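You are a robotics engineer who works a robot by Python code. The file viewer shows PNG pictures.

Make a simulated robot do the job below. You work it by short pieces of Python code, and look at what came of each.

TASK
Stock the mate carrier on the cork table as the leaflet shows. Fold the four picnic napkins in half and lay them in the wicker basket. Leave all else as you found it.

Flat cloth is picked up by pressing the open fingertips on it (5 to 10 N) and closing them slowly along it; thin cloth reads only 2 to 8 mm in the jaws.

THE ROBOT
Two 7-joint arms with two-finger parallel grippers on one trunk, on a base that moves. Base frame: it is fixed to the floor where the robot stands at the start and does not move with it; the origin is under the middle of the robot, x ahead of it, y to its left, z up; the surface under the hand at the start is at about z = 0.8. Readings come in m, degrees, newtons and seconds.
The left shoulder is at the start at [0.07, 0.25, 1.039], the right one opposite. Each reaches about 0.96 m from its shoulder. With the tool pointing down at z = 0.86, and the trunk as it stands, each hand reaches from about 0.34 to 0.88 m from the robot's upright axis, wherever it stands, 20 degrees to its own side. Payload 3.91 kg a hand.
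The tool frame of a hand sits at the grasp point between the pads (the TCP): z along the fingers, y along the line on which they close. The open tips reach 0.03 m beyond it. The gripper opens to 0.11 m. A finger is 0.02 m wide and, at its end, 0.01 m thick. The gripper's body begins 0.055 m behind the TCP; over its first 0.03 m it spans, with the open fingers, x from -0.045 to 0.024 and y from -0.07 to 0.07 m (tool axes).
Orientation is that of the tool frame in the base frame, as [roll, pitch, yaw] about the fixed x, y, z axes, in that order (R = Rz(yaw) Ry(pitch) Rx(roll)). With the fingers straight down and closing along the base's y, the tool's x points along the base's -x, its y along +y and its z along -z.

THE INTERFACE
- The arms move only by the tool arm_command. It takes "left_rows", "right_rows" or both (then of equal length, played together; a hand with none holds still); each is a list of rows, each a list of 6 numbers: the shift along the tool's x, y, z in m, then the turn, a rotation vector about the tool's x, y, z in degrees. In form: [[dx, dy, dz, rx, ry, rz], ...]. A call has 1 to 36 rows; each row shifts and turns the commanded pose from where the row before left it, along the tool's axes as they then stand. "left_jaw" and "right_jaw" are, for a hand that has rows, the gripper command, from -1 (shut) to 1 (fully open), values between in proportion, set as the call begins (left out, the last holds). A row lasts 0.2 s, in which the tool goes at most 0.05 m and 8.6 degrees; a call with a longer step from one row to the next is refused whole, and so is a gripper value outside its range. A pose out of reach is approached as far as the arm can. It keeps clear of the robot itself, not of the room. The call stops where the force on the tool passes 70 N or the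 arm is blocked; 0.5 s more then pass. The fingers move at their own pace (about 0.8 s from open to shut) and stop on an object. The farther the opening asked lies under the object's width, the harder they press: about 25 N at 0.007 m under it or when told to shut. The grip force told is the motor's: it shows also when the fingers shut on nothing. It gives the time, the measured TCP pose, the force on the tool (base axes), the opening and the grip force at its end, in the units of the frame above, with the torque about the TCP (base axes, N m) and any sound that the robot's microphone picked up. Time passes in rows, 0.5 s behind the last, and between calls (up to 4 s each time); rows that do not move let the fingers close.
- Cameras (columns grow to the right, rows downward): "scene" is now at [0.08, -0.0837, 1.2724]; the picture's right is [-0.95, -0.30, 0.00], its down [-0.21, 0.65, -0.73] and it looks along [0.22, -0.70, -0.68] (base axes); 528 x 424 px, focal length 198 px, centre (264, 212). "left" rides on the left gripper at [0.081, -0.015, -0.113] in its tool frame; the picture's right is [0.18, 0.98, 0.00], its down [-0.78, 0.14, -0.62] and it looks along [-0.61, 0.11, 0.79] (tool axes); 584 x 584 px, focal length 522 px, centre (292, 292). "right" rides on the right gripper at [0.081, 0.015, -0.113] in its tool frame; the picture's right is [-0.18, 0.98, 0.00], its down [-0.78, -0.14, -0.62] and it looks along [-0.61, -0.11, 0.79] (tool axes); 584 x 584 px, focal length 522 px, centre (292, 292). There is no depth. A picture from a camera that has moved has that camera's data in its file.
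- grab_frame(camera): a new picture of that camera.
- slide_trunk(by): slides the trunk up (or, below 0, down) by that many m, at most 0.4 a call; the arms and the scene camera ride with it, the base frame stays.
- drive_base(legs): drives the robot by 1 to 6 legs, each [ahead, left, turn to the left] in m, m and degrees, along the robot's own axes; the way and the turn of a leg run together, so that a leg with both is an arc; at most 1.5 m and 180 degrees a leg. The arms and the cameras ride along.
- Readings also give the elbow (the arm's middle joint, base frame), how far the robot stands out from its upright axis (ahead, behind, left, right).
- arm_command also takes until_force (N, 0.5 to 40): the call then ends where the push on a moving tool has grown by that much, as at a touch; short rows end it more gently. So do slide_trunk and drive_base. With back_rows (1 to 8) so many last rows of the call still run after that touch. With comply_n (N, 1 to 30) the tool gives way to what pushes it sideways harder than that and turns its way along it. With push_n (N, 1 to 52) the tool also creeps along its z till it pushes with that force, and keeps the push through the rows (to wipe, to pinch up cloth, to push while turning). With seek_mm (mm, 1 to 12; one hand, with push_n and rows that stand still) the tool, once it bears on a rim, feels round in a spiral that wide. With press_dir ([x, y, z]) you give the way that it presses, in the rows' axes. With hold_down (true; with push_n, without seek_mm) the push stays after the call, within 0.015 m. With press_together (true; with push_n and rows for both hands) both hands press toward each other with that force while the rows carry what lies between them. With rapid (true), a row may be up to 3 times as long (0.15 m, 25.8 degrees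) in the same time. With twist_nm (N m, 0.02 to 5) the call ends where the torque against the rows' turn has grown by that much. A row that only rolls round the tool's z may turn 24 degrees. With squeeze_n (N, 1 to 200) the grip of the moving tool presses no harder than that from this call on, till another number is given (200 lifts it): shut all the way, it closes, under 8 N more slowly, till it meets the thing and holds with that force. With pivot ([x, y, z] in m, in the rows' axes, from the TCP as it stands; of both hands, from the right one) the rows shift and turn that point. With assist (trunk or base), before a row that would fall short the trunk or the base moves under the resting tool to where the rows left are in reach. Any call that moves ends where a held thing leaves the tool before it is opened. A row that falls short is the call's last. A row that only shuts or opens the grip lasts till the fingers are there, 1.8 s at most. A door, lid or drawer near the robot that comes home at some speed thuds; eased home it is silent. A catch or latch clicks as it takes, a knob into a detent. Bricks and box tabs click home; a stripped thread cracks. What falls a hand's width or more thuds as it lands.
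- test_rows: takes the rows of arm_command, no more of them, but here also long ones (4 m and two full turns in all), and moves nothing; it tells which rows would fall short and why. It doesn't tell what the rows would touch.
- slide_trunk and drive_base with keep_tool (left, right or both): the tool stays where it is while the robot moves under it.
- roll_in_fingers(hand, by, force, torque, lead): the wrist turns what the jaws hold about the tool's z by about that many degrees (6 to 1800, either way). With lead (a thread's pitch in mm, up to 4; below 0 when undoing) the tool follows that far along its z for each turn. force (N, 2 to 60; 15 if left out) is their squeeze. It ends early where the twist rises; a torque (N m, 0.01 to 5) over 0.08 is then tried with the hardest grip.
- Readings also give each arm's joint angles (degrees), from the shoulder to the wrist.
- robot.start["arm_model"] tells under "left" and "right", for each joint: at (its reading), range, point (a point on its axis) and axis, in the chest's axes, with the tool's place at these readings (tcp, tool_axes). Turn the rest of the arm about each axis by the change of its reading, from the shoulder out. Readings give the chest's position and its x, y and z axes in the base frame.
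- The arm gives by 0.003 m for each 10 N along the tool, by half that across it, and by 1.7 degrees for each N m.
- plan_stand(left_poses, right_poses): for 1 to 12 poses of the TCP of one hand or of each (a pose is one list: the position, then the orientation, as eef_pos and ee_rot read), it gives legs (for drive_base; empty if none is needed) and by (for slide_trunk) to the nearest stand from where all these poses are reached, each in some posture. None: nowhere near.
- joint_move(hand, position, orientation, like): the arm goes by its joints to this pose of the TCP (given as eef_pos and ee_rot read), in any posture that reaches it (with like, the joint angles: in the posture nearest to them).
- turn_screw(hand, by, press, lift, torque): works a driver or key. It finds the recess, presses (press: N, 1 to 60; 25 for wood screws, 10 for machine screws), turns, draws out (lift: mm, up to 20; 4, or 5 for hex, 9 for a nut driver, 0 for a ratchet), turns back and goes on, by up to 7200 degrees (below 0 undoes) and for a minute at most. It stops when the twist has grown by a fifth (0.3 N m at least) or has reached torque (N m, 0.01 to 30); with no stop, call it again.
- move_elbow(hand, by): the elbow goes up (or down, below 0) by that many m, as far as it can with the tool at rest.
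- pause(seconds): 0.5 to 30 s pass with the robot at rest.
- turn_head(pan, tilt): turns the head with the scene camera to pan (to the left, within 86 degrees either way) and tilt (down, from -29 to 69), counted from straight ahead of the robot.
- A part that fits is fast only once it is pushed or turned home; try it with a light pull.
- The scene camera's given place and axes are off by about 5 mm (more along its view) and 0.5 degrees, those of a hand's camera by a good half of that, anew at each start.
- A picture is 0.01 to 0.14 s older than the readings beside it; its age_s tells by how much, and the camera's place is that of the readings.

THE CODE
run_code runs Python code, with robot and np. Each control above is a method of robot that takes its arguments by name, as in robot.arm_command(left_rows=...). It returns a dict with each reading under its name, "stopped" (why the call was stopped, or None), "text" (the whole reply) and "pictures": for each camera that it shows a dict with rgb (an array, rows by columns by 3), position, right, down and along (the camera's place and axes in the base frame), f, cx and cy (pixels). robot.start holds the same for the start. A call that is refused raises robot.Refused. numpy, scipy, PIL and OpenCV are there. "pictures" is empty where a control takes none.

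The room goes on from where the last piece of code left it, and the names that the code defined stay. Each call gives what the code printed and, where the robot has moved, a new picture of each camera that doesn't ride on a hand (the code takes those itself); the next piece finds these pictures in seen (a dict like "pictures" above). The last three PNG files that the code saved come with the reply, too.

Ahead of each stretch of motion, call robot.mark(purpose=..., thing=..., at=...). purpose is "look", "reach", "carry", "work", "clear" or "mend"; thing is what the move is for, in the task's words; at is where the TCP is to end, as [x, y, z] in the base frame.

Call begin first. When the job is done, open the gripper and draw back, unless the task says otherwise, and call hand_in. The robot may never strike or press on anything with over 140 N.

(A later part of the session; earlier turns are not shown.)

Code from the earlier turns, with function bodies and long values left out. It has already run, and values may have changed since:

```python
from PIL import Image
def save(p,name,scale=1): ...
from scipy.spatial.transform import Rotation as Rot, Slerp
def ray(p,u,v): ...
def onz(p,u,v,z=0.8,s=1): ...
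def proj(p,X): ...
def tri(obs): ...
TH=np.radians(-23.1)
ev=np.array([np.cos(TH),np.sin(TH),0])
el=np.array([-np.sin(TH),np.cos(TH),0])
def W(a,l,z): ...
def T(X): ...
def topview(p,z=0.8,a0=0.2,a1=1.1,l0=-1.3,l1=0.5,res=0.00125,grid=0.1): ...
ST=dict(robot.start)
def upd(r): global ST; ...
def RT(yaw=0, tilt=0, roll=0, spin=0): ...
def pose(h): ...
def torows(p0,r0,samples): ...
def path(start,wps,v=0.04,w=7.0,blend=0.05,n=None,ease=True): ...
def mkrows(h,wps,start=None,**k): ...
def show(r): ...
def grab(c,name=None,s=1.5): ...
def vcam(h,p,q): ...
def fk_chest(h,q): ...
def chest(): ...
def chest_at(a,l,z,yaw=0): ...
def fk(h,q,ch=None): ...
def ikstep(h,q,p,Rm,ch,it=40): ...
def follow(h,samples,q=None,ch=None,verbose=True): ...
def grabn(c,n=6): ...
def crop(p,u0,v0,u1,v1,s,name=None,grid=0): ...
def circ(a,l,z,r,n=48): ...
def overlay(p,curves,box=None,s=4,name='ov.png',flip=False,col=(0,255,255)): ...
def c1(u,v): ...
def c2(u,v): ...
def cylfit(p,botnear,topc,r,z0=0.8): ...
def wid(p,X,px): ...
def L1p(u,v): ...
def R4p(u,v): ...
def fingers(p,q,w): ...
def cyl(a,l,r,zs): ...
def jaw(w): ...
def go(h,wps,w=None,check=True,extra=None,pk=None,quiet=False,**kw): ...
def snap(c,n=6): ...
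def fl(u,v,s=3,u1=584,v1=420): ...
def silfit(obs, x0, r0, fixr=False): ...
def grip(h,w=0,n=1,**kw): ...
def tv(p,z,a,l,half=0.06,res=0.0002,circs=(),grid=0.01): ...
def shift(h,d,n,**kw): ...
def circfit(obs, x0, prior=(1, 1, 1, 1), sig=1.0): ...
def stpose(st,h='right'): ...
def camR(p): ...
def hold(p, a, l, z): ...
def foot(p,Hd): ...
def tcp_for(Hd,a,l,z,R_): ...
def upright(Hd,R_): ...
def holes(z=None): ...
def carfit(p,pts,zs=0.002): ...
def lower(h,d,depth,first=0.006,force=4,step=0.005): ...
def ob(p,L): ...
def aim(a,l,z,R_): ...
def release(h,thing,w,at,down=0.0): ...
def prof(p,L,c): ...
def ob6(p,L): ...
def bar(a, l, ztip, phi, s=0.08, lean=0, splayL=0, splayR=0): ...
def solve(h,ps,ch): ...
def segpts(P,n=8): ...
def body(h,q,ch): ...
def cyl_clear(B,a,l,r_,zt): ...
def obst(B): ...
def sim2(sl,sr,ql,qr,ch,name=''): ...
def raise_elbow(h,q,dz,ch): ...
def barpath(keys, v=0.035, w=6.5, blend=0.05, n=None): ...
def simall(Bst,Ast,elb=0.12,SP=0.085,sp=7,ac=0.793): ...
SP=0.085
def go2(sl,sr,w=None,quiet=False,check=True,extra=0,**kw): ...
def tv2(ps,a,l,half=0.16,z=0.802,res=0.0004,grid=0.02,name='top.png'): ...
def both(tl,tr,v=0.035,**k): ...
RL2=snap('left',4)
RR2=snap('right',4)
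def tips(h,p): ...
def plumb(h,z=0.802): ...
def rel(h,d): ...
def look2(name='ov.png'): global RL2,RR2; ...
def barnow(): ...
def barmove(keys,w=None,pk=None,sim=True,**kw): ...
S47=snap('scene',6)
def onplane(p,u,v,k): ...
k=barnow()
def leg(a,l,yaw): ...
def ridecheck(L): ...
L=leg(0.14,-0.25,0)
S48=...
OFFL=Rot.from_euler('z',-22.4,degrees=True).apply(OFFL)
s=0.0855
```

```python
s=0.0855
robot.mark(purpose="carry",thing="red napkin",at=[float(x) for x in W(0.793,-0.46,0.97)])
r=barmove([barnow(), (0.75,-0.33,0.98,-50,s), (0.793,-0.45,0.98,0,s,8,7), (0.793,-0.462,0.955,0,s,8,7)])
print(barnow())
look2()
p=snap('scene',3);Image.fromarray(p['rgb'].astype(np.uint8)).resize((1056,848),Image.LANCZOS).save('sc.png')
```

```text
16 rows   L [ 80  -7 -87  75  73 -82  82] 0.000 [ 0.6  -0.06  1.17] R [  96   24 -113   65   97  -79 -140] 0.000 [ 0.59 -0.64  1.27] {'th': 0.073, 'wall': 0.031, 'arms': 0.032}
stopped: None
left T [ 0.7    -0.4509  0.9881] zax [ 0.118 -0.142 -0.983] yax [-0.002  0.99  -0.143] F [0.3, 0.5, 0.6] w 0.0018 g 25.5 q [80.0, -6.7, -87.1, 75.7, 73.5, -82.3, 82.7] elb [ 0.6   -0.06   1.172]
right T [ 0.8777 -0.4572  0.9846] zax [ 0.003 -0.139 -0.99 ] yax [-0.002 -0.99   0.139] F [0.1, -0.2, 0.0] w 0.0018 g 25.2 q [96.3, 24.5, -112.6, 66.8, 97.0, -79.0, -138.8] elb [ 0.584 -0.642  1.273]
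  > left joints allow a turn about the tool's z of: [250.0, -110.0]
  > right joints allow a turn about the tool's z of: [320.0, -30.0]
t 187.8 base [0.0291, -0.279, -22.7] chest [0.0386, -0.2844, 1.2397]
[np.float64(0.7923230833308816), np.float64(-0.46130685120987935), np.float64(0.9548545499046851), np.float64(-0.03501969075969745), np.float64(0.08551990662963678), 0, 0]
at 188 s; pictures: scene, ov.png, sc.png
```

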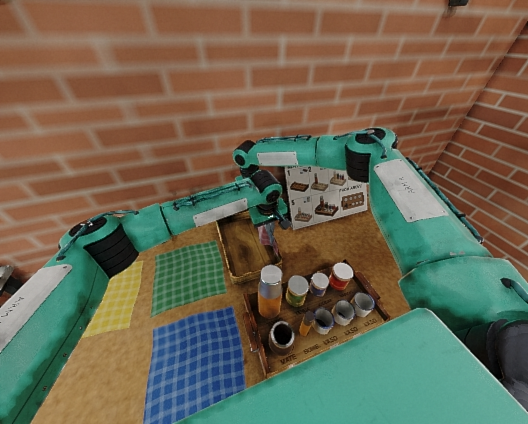

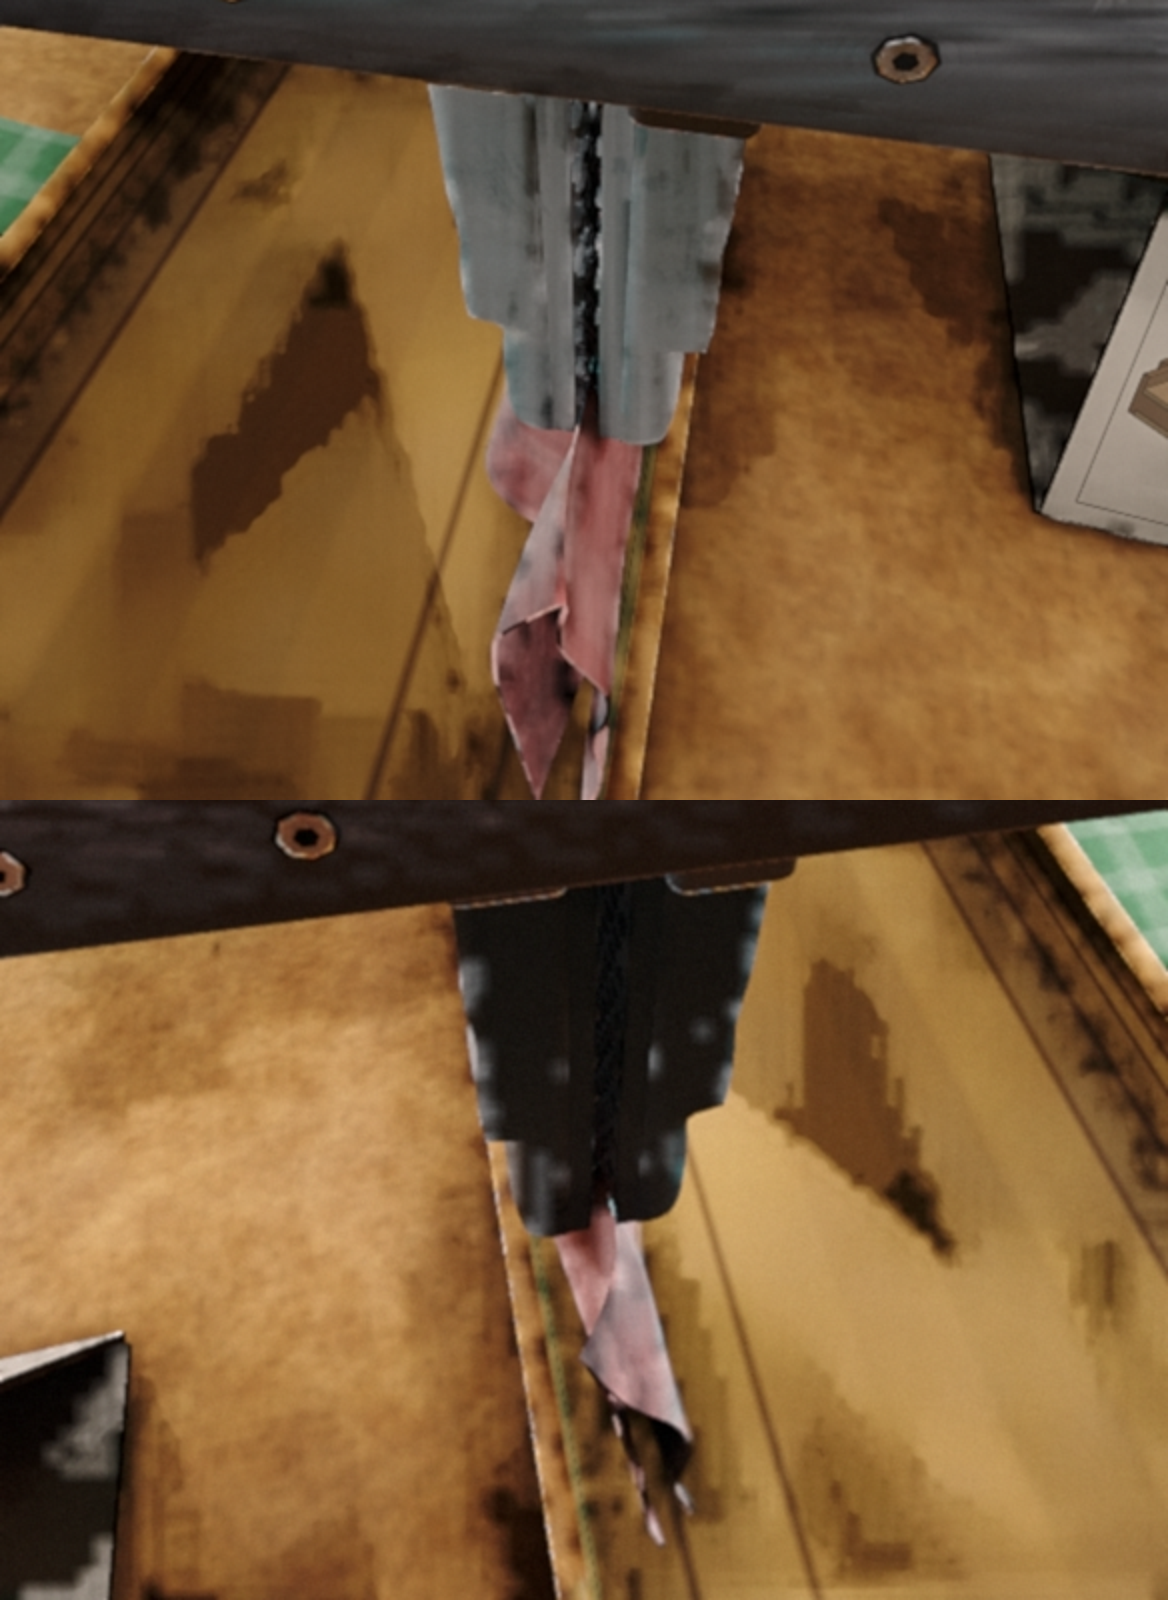

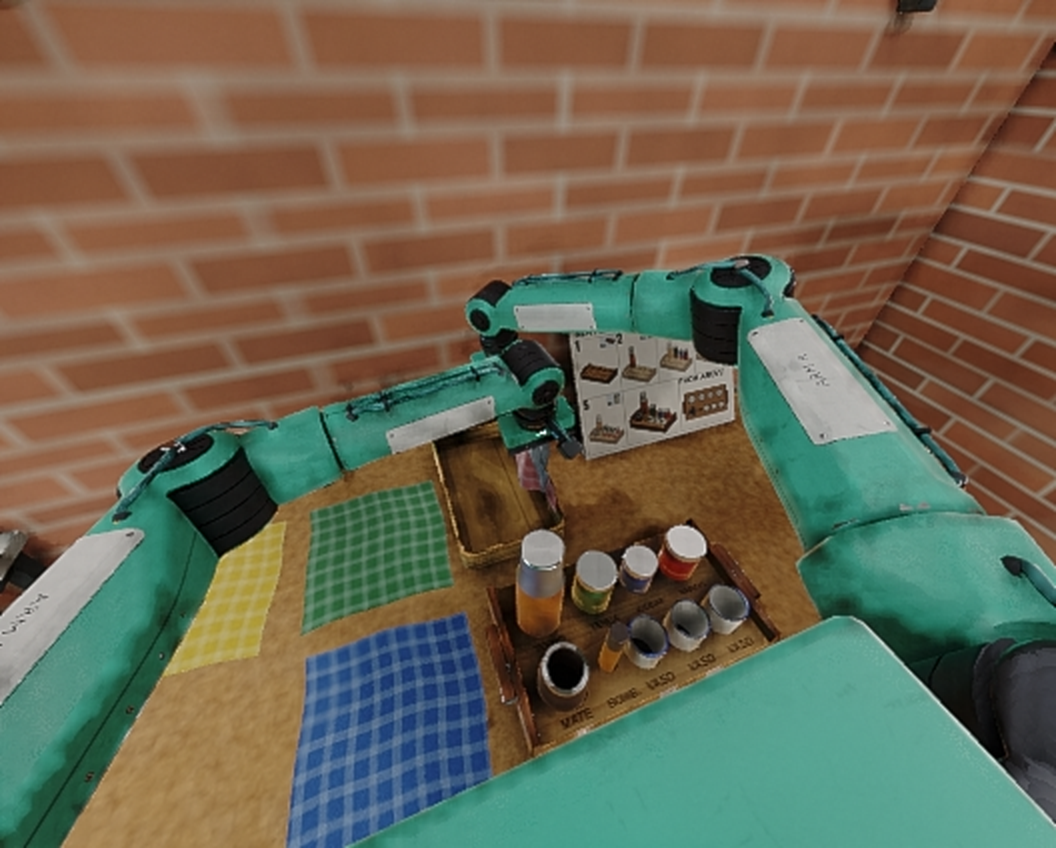

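```python
Image.fromarray(np.hstack([overlay(p,[],(100,0,484,584),2,None,flip=True) for p in (RL2,RR2)])).save('ov.png')
```

```text
at 188 s; pictures: ov.png
```

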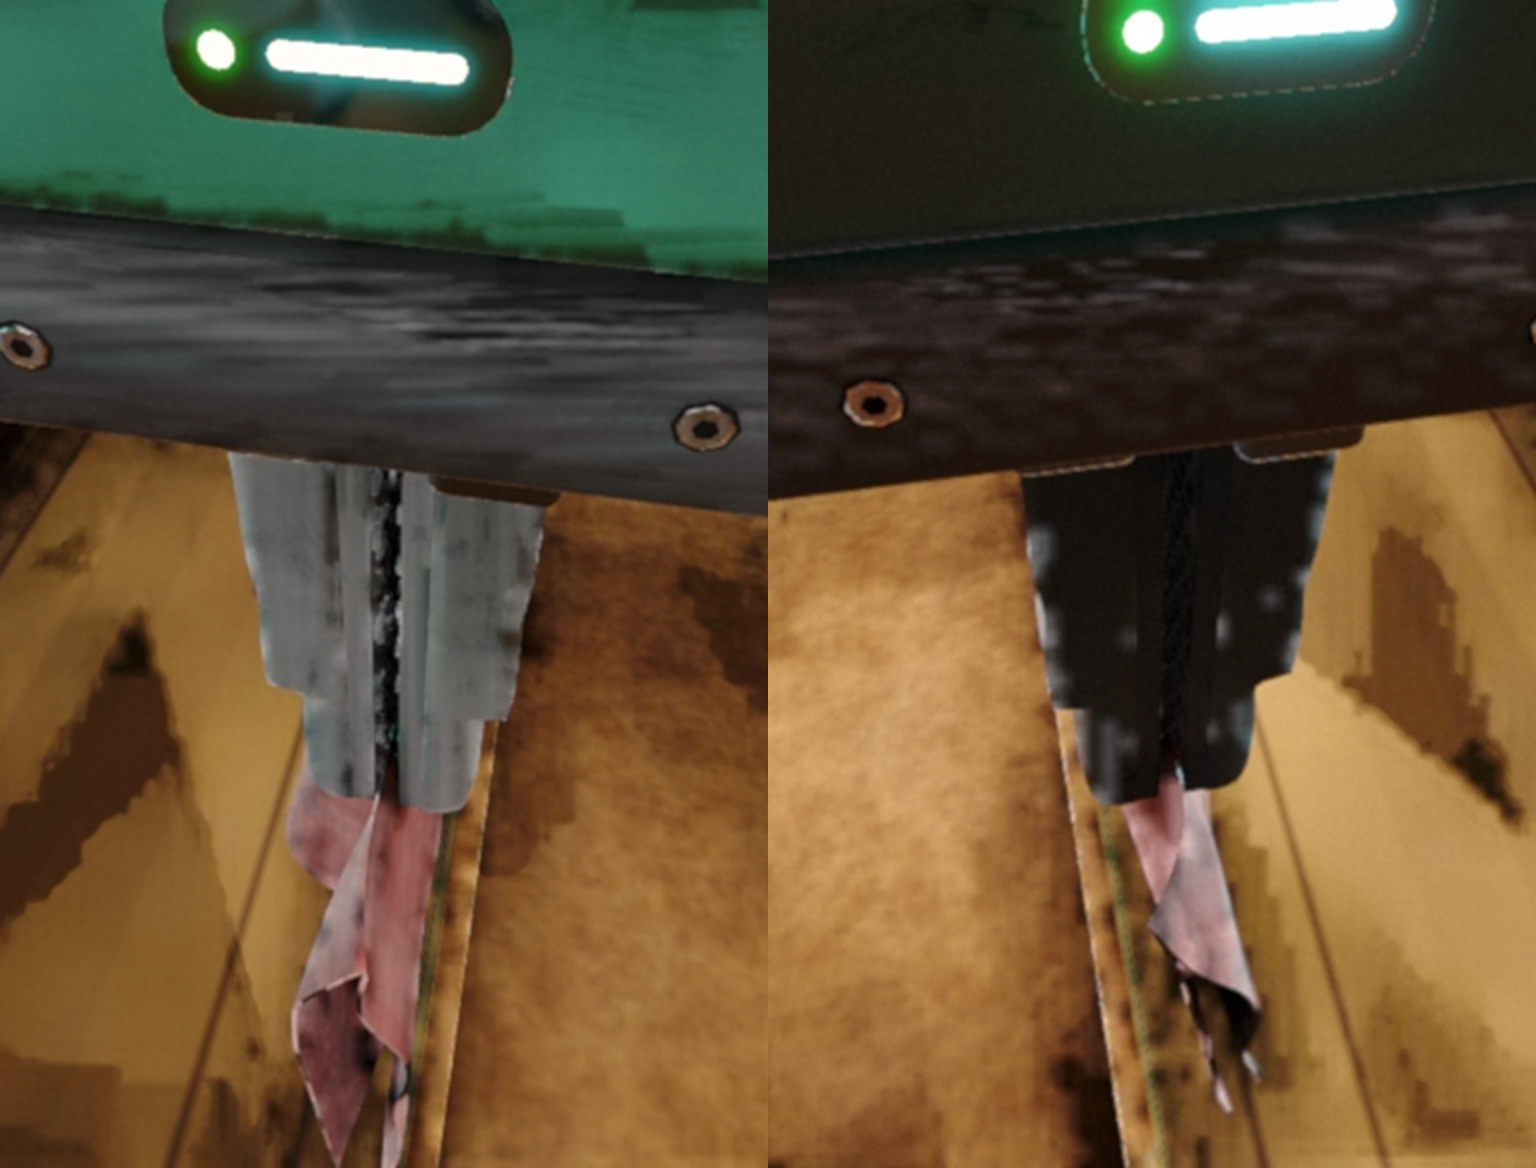

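```python
def ona(p,u,v,a):
    d=ray(p,u,v);t=(a-p['position']@ev)/(d@ev);return T(p['position']+t*d)
for (x,y) in [(340,1165),(392,1175)]:
    print('L',[np.round(ona(RL2,484-x/2,584-y/2,a),3) for a in (0.67,0.68)])
for (x,y) in [(1228,1110),(1258,1078)]:
    print('R',[np.round(ona(RR2,484-(x-768)/2,584-y/2,a),3) for a in (0.905,0.915)])
def onz_(p,u,v,z):
    d=ray(p,u,v);t=(z-p['position'][2])/d[2];return T(p['position']+t*d)
# dark line on the left cam
for x,y in [(170,1165),(300,745)]: print('line L',[np.round(onz_(RL2,484-x/2,584-y/2,z),3) for z in (0.805,0.815)])
for x,y in [(1385,1160),(1262,720)]: print('line R',[np.round(onz_(RR2,484-(x-768)/2,584-y/2,z),3) for z in (0.805,0.815)])
for x,y in [(1262,1160),(1240,1070)]: print('line2 R',[np.round(onz_(RR2,484-(x-768)/2,584-y/2,z),3) for z in (0.805,0.815,0.825)])
for x,y in [(1120,1160),(1062,720),(1168,1160)]: print('rim R',np.round(onz_(RR2,484-(x-768)/2,584-y/2,0.844),3))
for x,y in [(440,1160),(498,730),(408,1160)]: print('rim L',np.round(onz_(RL2,484-x/2,584-y/2,0.844),3))
```

```text
L [array([ 0.67 , -0.469,  0.858]), array([ 0.68 , -0.472,  0.821])]
L [array([ 0.67 , -0.479,  0.86 ]), array([ 0.68 , -0.484,  0.824])]
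R [array([ 0.905, -0.469,  0.801]), array([ 0.915, -0.467,  0.857])]
R [array([ 0.905, -0.459,  0.83 ]), array([ 0.915, -0.459,  0.88 ])]
line L [array([ 0.675, -0.432,  0.805]), array([ 0.673, -0.433,  0.815])]
line L [array([ 0.802, -0.434,  0.805]), array([ 0.796, -0.435,  0.815])]
line R [array([ 0.924, -0.434,  0.805]), array([ 0.926, -0.435,  0.815])]
line R [array([ 0.799, -0.433,  0.805]), array([ 0.804, -0.434,  0.815])]
line2 R [array([ 0.918, -0.463,  0.805]), array([ 0.92 , -0.463,  0.815]), array([ 0.921, -0.463,  0.825])]
line2 R [array([ 0.897, -0.464,  0.805]), array([ 0.899, -0.463,  0.815]), array([ 0.901, -0.463,  0.825])]
rim R [ 0.918 -0.493  0.844]
rim R [ 0.805 -0.491  0.844]
rim R [ 0.92  -0.482  0.844]
rim L [ 0.68  -0.491  0.844]
rim L [ 0.798 -0.492  0.844]
rim L [ 0.678 -0.484  0.844]
at 188 s; pictures: none, as the robot has not moved
```

```python
ims=[topview(q,0.805,0.60,1.0,-0.55,-0.25,0.0006,0.05) for q in (RL2,RR2,p)]
Image.fromarray(np.hstack(ims)).save('tv.png')
crop(p,205,195,305,295,10).save('sc.png')
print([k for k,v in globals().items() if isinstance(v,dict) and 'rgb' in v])
```

```text
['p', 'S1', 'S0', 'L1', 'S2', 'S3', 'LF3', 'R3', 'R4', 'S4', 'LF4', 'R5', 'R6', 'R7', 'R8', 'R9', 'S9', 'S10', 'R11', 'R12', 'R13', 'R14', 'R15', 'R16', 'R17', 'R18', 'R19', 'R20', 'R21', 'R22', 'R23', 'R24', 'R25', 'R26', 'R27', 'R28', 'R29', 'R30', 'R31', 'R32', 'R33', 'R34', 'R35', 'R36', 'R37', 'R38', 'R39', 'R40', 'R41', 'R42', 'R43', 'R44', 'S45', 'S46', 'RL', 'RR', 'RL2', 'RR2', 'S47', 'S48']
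at 188 s; pictures: tv.png, sc.png
```

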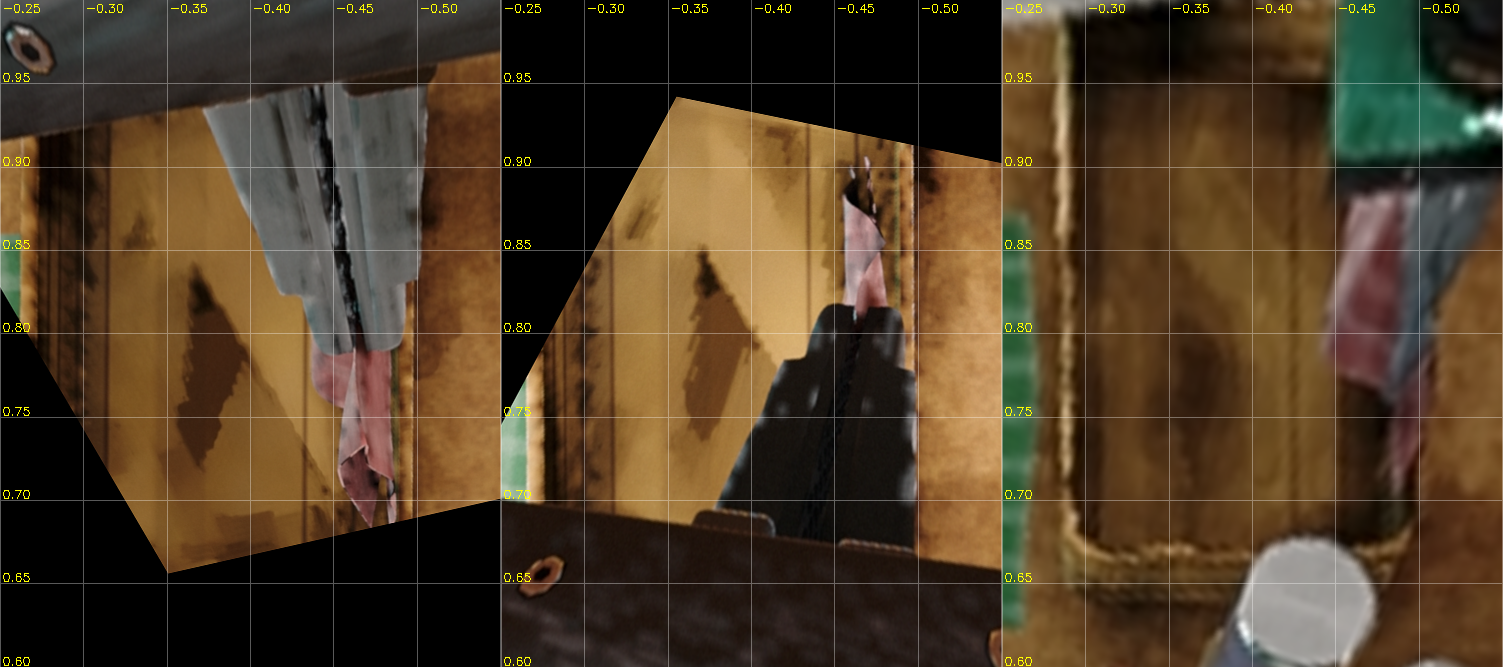

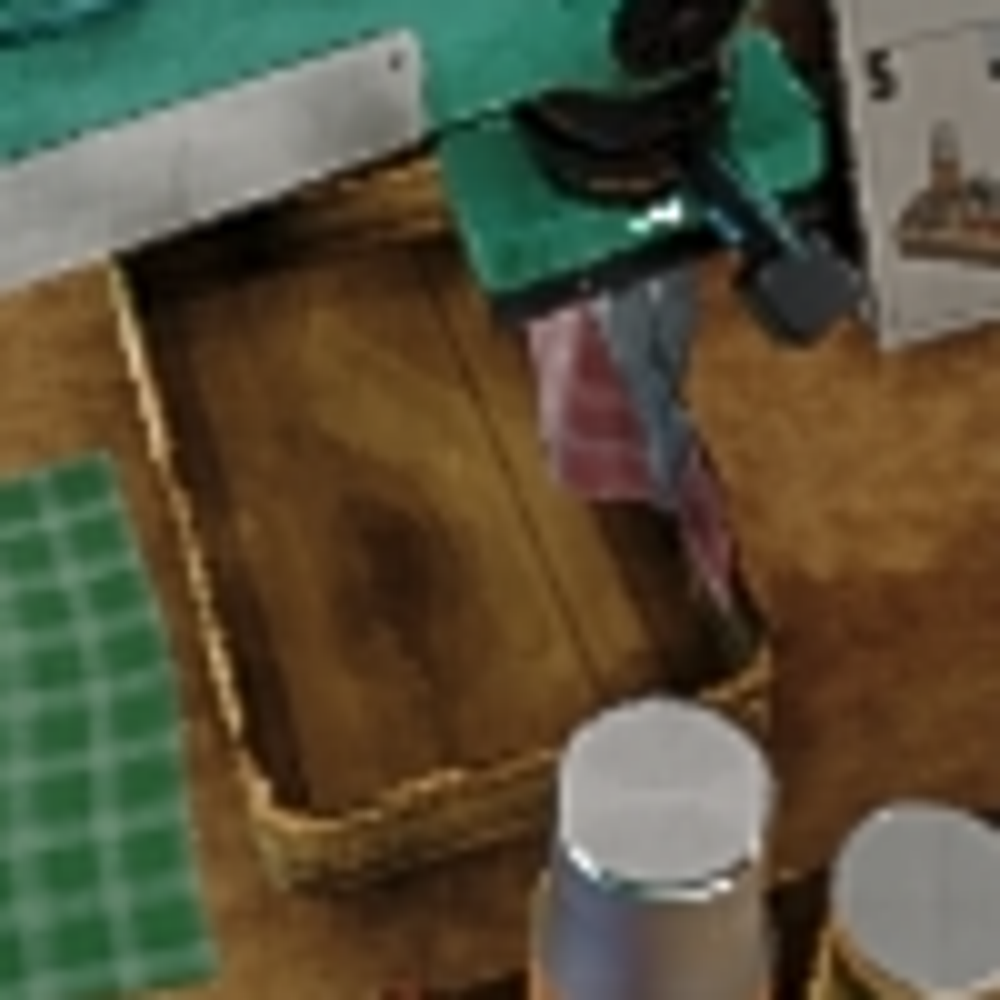

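```python
k0=barnow();k0[5]=8;k0[6]=7
a=0.796
robot.mark(purpose="carry",thing="red napkin",at=[float(x) for x in W(a,-0.35,0.85)])
r=barmove([k0,(a,-0.448,0.924,0,s,9,7),(a,-0.418,0.898,0,s,12,7),(a,-0.381,0.855,0,s,17,7),(a,-0.350,0.824,0,s,20,7)],pk=dict(v=0.014,blend=0.02))
print(barnow())
look2()
p=snap('scene',3);crop(p,205,195,305,295,10).save('sc.png')
```

```text
15 rows   L [ 66  14 -90  88  65 -63  78] 0.000 [0.57 0.08 1.08] R [  83    1 -118   43   91  -79 -135] 0.000 [ 0.61 -0.48  1.18] {'th': 0.041, 'wall': 0.027, 'arms': 0.033}
stopped: None
left T [ 0.7038 -0.3332  0.857 ] zax [ 0.127 -0.337 -0.933] yax [ 0.002  0.941 -0.34 ] F [0.3, 0.7, 0.6] w 0.0018 g 24.5 q [67.0, 13.8, -90.8, 89.1, 64.5, -62.6, 78.5] elb [0.571 0.083 1.086]
right T [ 0.8818 -0.3408  0.8528] zax [ 0.001 -0.34  -0.94 ] yax [ 0.002 -0.94   0.34 ] F [0.1, -0.1, -0.1] w 0.0018 g 25.3 q [82.8, 1.7, -117.0, 44.2, 89.8, -79.7, -134.1] elb [ 0.609 -0.486  1.181]
  > left joints allow a turn about the tool's z of: [250.0, -130.0]
  > right joints allow a turn about the tool's z of: [300.0, -30.0]
t 192.6 base [0.0291, -0.279, -22.7] chest [0.0393, -0.2832, 1.2395]
[np.float64(0.796348102551504), np.float64(-0.35016868841329524), np.float64(0.8249023768682118), np.float64(-0.5388691114913484), np.float64(0.08546767662963384), 0, 0]
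at 193 s; pictures: scene, ov.png, sc.png
```

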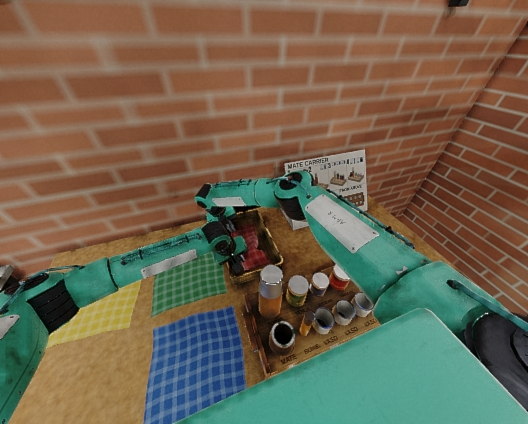

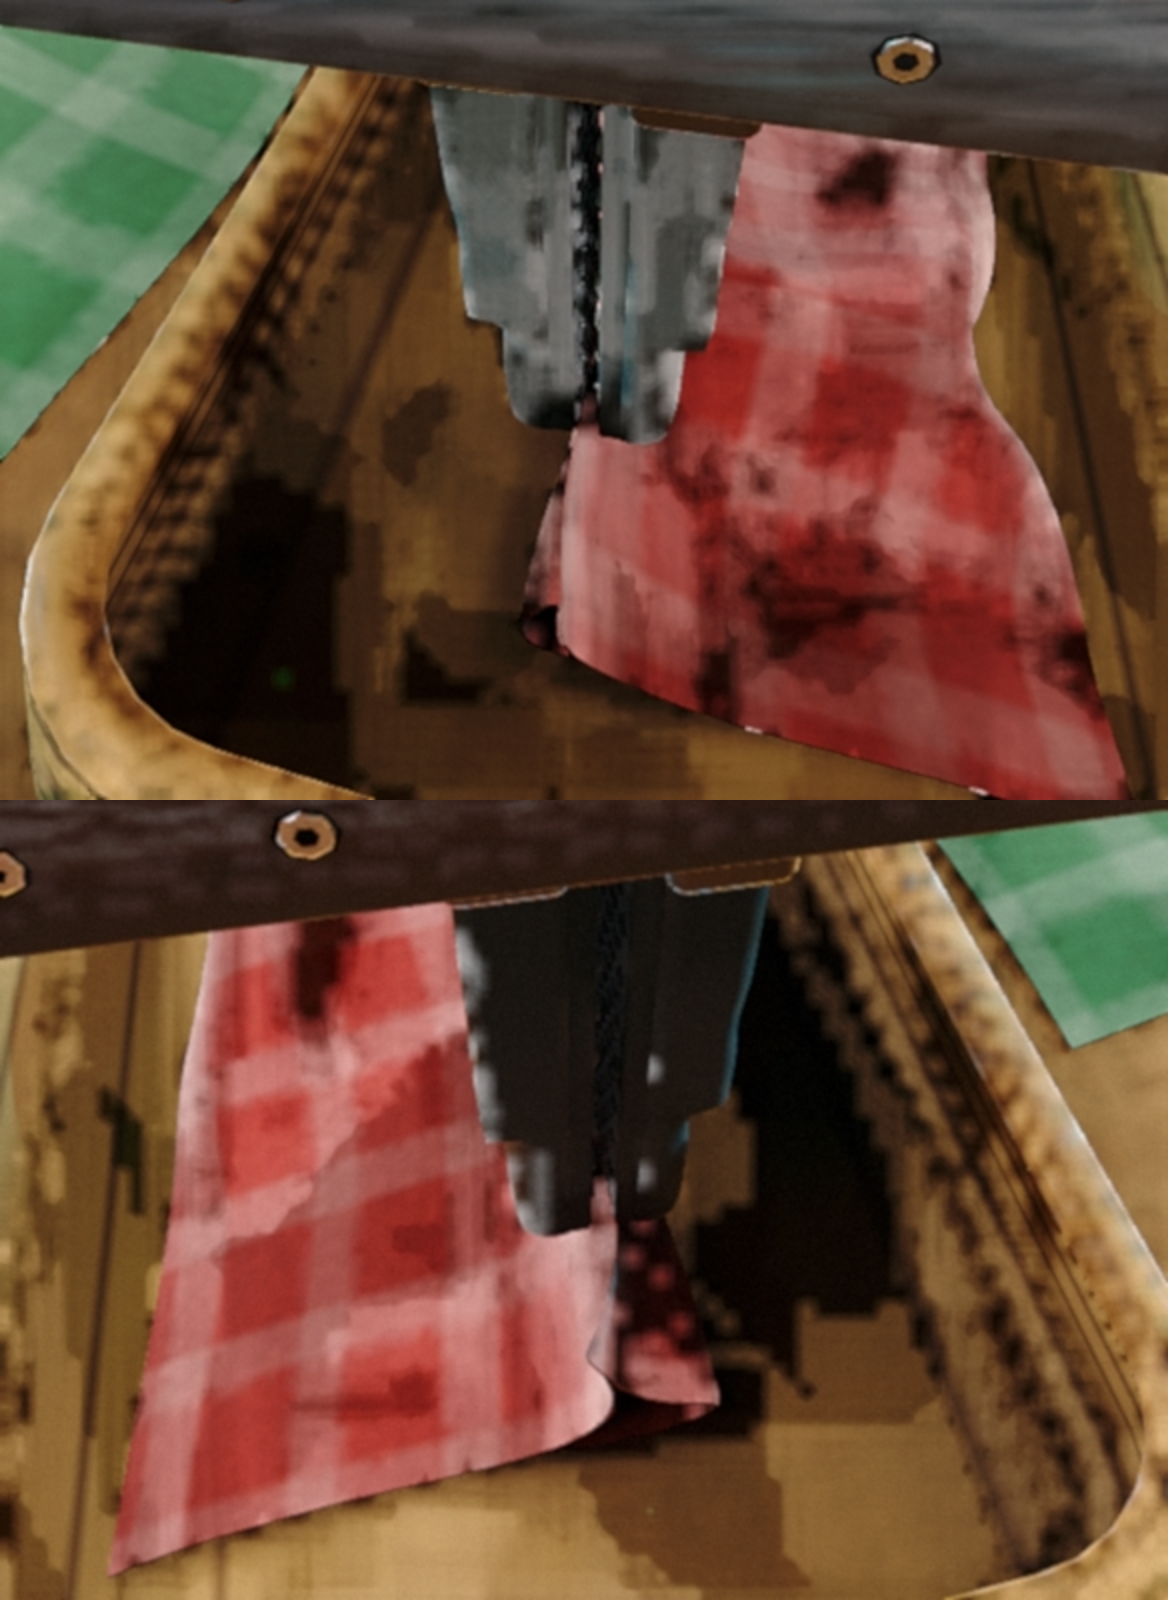

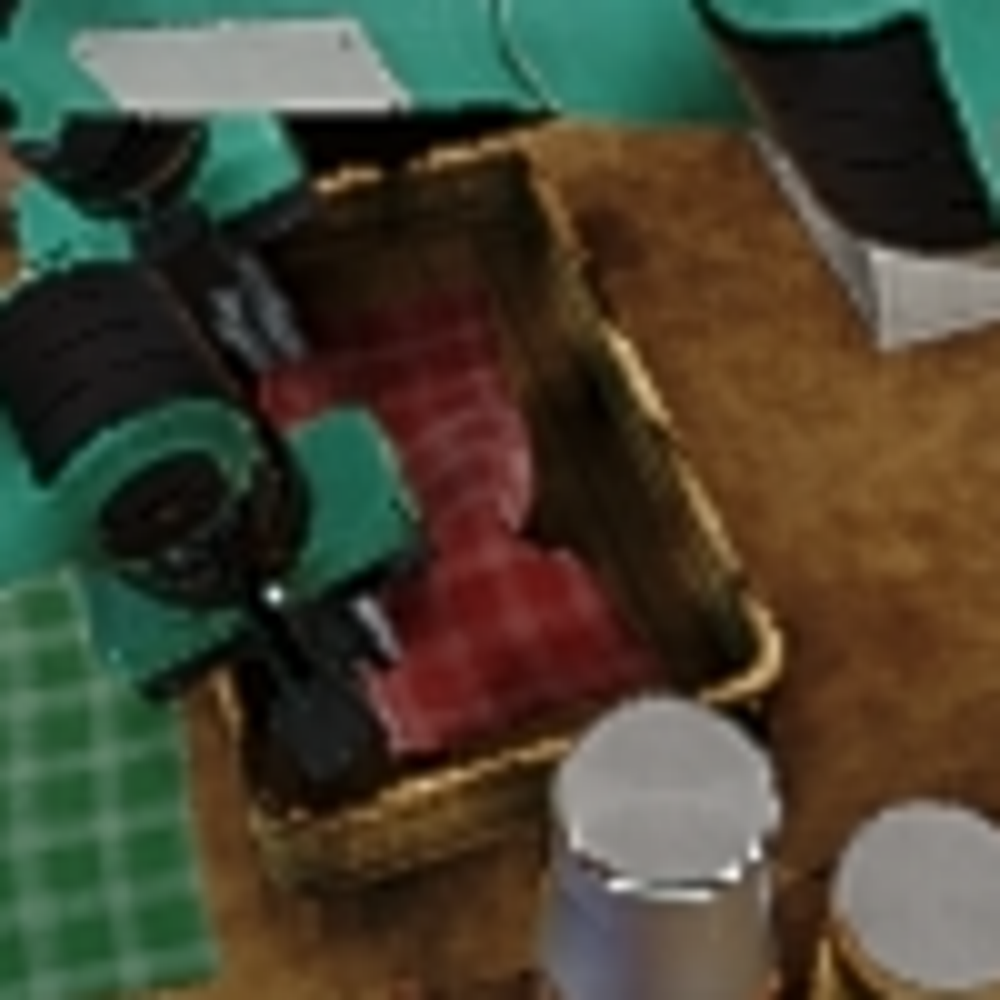

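```python
RL2=snap('left',6);RR2=snap('right',6);p=snap('scene',8)
ims=[topview(q,0.808,0.62,0.98,-0.52,-0.27,0.0005,0.05) for q in (RL2,RR2,p)]
Image.fromarray(np.hstack(ims)).save('tv.png')
Image.fromarray(np.hstack([overlay(q,[],b,3,None,flip=True) for q,b in ((RL2,(0,0,300,380)),(RR2,(280,0,584,380)))])).save('ov.png')
im=np.array(crop(p,230,215,285,280,16)).astype(float);Image.fromarray((255*(im/255)**0.6).astype(np.uint8)).save('sc.png')
```

```text
at 193 s; pictures: tv.png, ov.png, sc.png
```

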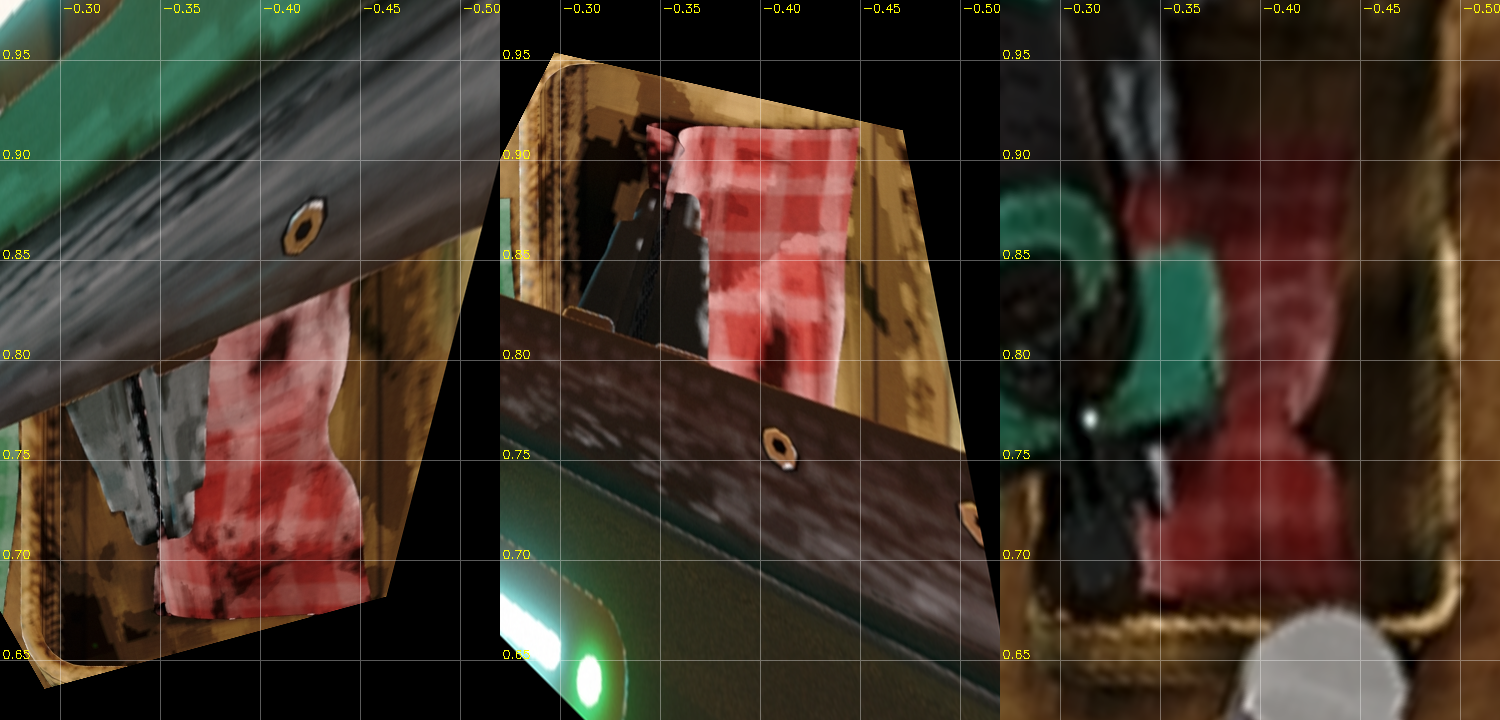

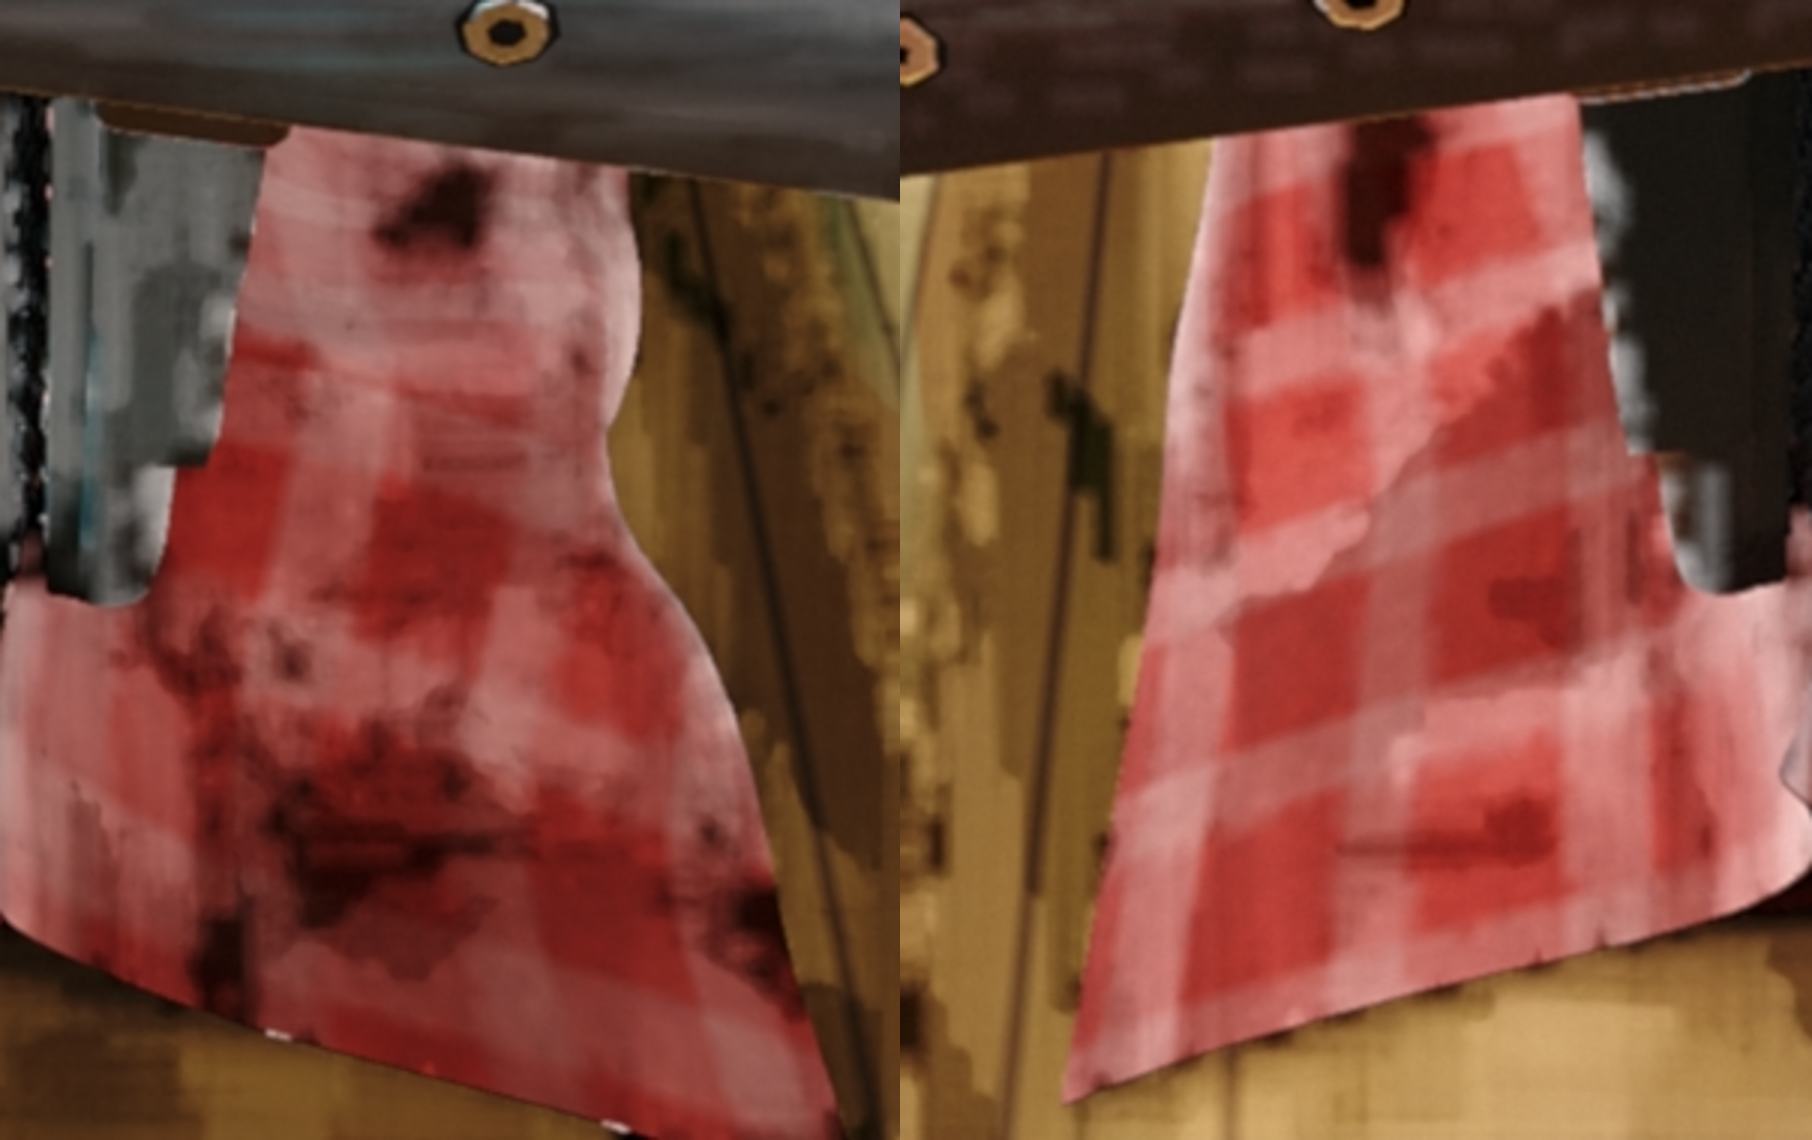

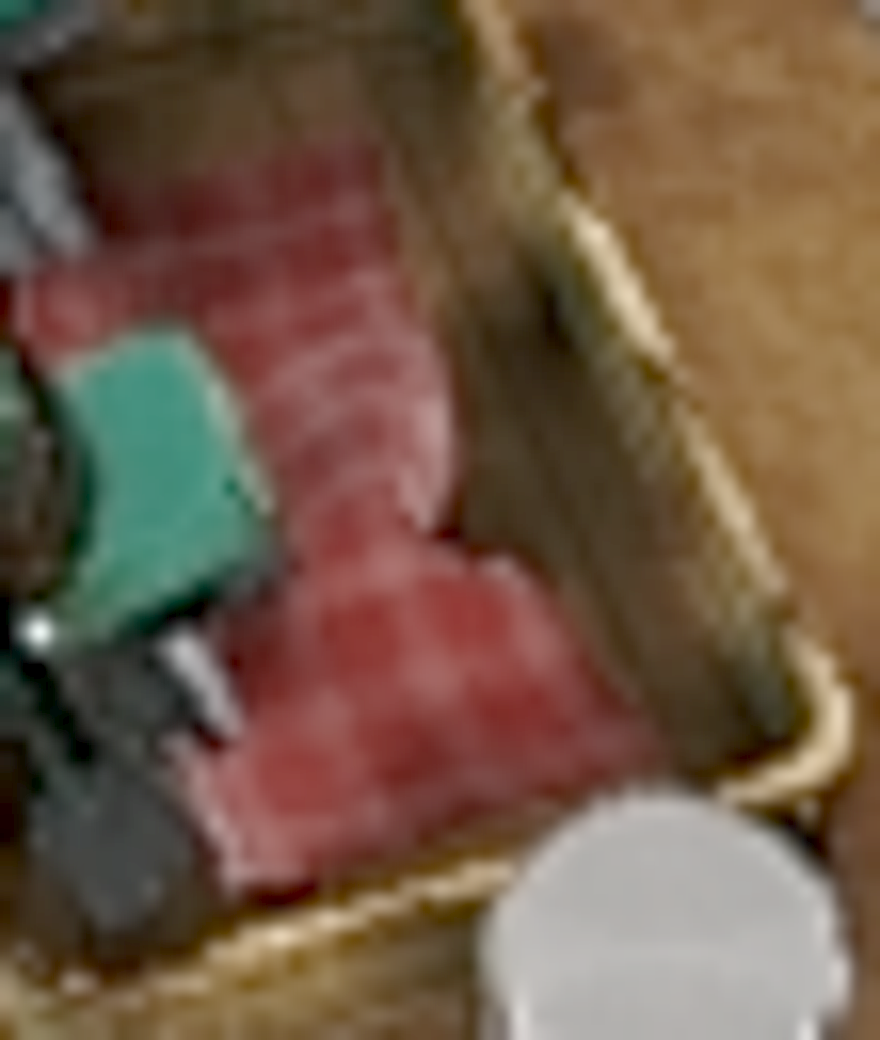

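```python
k0=barnow();k0[5]=20;k0[6]=7
up=[k0,(a,-0.40,0.905,0,s,15,7),(a,-0.45,0.972,0,s,10,7),(a,-0.522,0.972,0,s,10,7),(a,-0.525,0.94,0,s,10,7)]
comb=[up[-1],(a,-0.49,0.912,0,s,12,7),(a,-0.44,0.875,0,s,15,7),(a,-0.385,0.845,0,s,18,7),(a,-0.342,0.822,0,s,18,7)]
o=barmove(up,dry=True,pk=dict(v=0.025,blend=0.04))
ql,qr=sim2(*o,ST['left_joint angles'],ST['right_joint angles'],chest(),'up')
sl,sr=barpath(comb,v=0.016,blend=0.03)
sim2([(x+OFFL,y) for x,y in sl],sr,ql,qr,chest(),'comb')
print(robot.test_rows(left_rows=torows(*pose('left'),o[0]),right_rows=torows(*pose('right'),o[1]))['text'])
```

```text
14 rows   L [ 79 -16 -88  62  74 -78  79] 0.000 [ 0.58 -0.12  1.17] R [  95   29 -113   65   94  -79 -144] 0.000 [ 0.58 -0.67  1.26] {'th': 0.042, 'wall': 0.027, 'arms': 0.021}
up        L [ 79 -16 -88  62  74 -78  79] 0.000 [ 0.58 -0.12  1.17] R [  95   29 -113   65   94  -79 -144] 0.000 [ 0.58 -0.67  1.26] {'th': 0.042, 'wall': 0.027, 'arms': 0.021}
comb      L [ 68  13 -92  88  66 -63  78] 0.000 [0.58 0.08 1.09] R [  82    1 -116   43   90  -79 -135] 0.000 [ 0.61 -0.48  1.17] {'th': 0.041, 'gr': 0.088, 'wall': 0.028, 'arms': 0.023}
every row is in reach
at 193 s; pictures: scene
```

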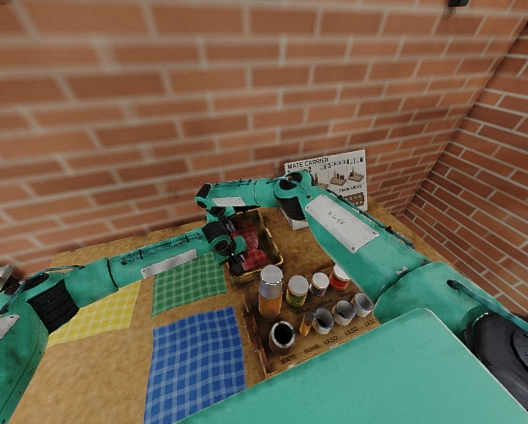

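```python
robot.mark(purpose="mend",thing="red napkin",at=[float(x) for x in W(a,-0.52,0.97)])
r=barmove(up,pk=dict(v=0.025,blend=0.04))
print(barnow())
RL2=snap('left',3);RR2=snap('right',3)
Image.fromarray(np.hstack([overlay(q,[],(100,0,484,400),2,None,flip=True) for q in (RL2,RR2)])).save('ov.png')
p=snap('scene',3);crop(p,215,195,315,295,10).save('sc.png')
```

```text
14 rows   L [ 79 -16 -88  62  74 -78  79] 0.000 [ 0.58 -0.12  1.17] R [  95   29 -113   65   94  -79 -144] 0.000 [ 0.58 -0.67  1.26] {'th': 0.042, 'wall': 0.027, 'arms': 0.021}
stopped: None
left T [ 0.7037 -0.5141  0.972 ] zax [ 0.12  -0.175 -0.977] yax [ 0.004  0.984 -0.176] F [0.4, 0.6, 0.6] w 0.0018 g 25.4 q [79.0, -15.7, -88.1, 63.4, 73.2, -78.2, 79.6] elb [ 0.583 -0.12   1.168]
right T [ 0.8816 -0.5186  0.97  ] zax [ 0.    -0.179 -0.984] yax [ 0.002 -0.984  0.179] F [0.0, -0.2, -0.1] w 0.0018 g 25.2 q [95.5, 28.6, -113.8, 65.9, 94.7, -78.7, -143.3] elb [ 0.573 -0.667  1.266]
  > left joints allow a turn about the tool's z of: [250.0, -100.0]
  > right joints allow a turn about the tool's z of: [320.0, -20.0]
t 196.7 base [0.0291, -0.279, -22.7] chest [0.0385, -0.285, 1.2393]
[np.float64(0.7960538304034233), np.float64(-0.5247194407514923), np.float64(0.9396826400518459), np.float64(0.49571760953419003), np.float64(0.0855125228994589), 0, 0]
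at 197 s; pictures: scene, ov.png, sc.png
```

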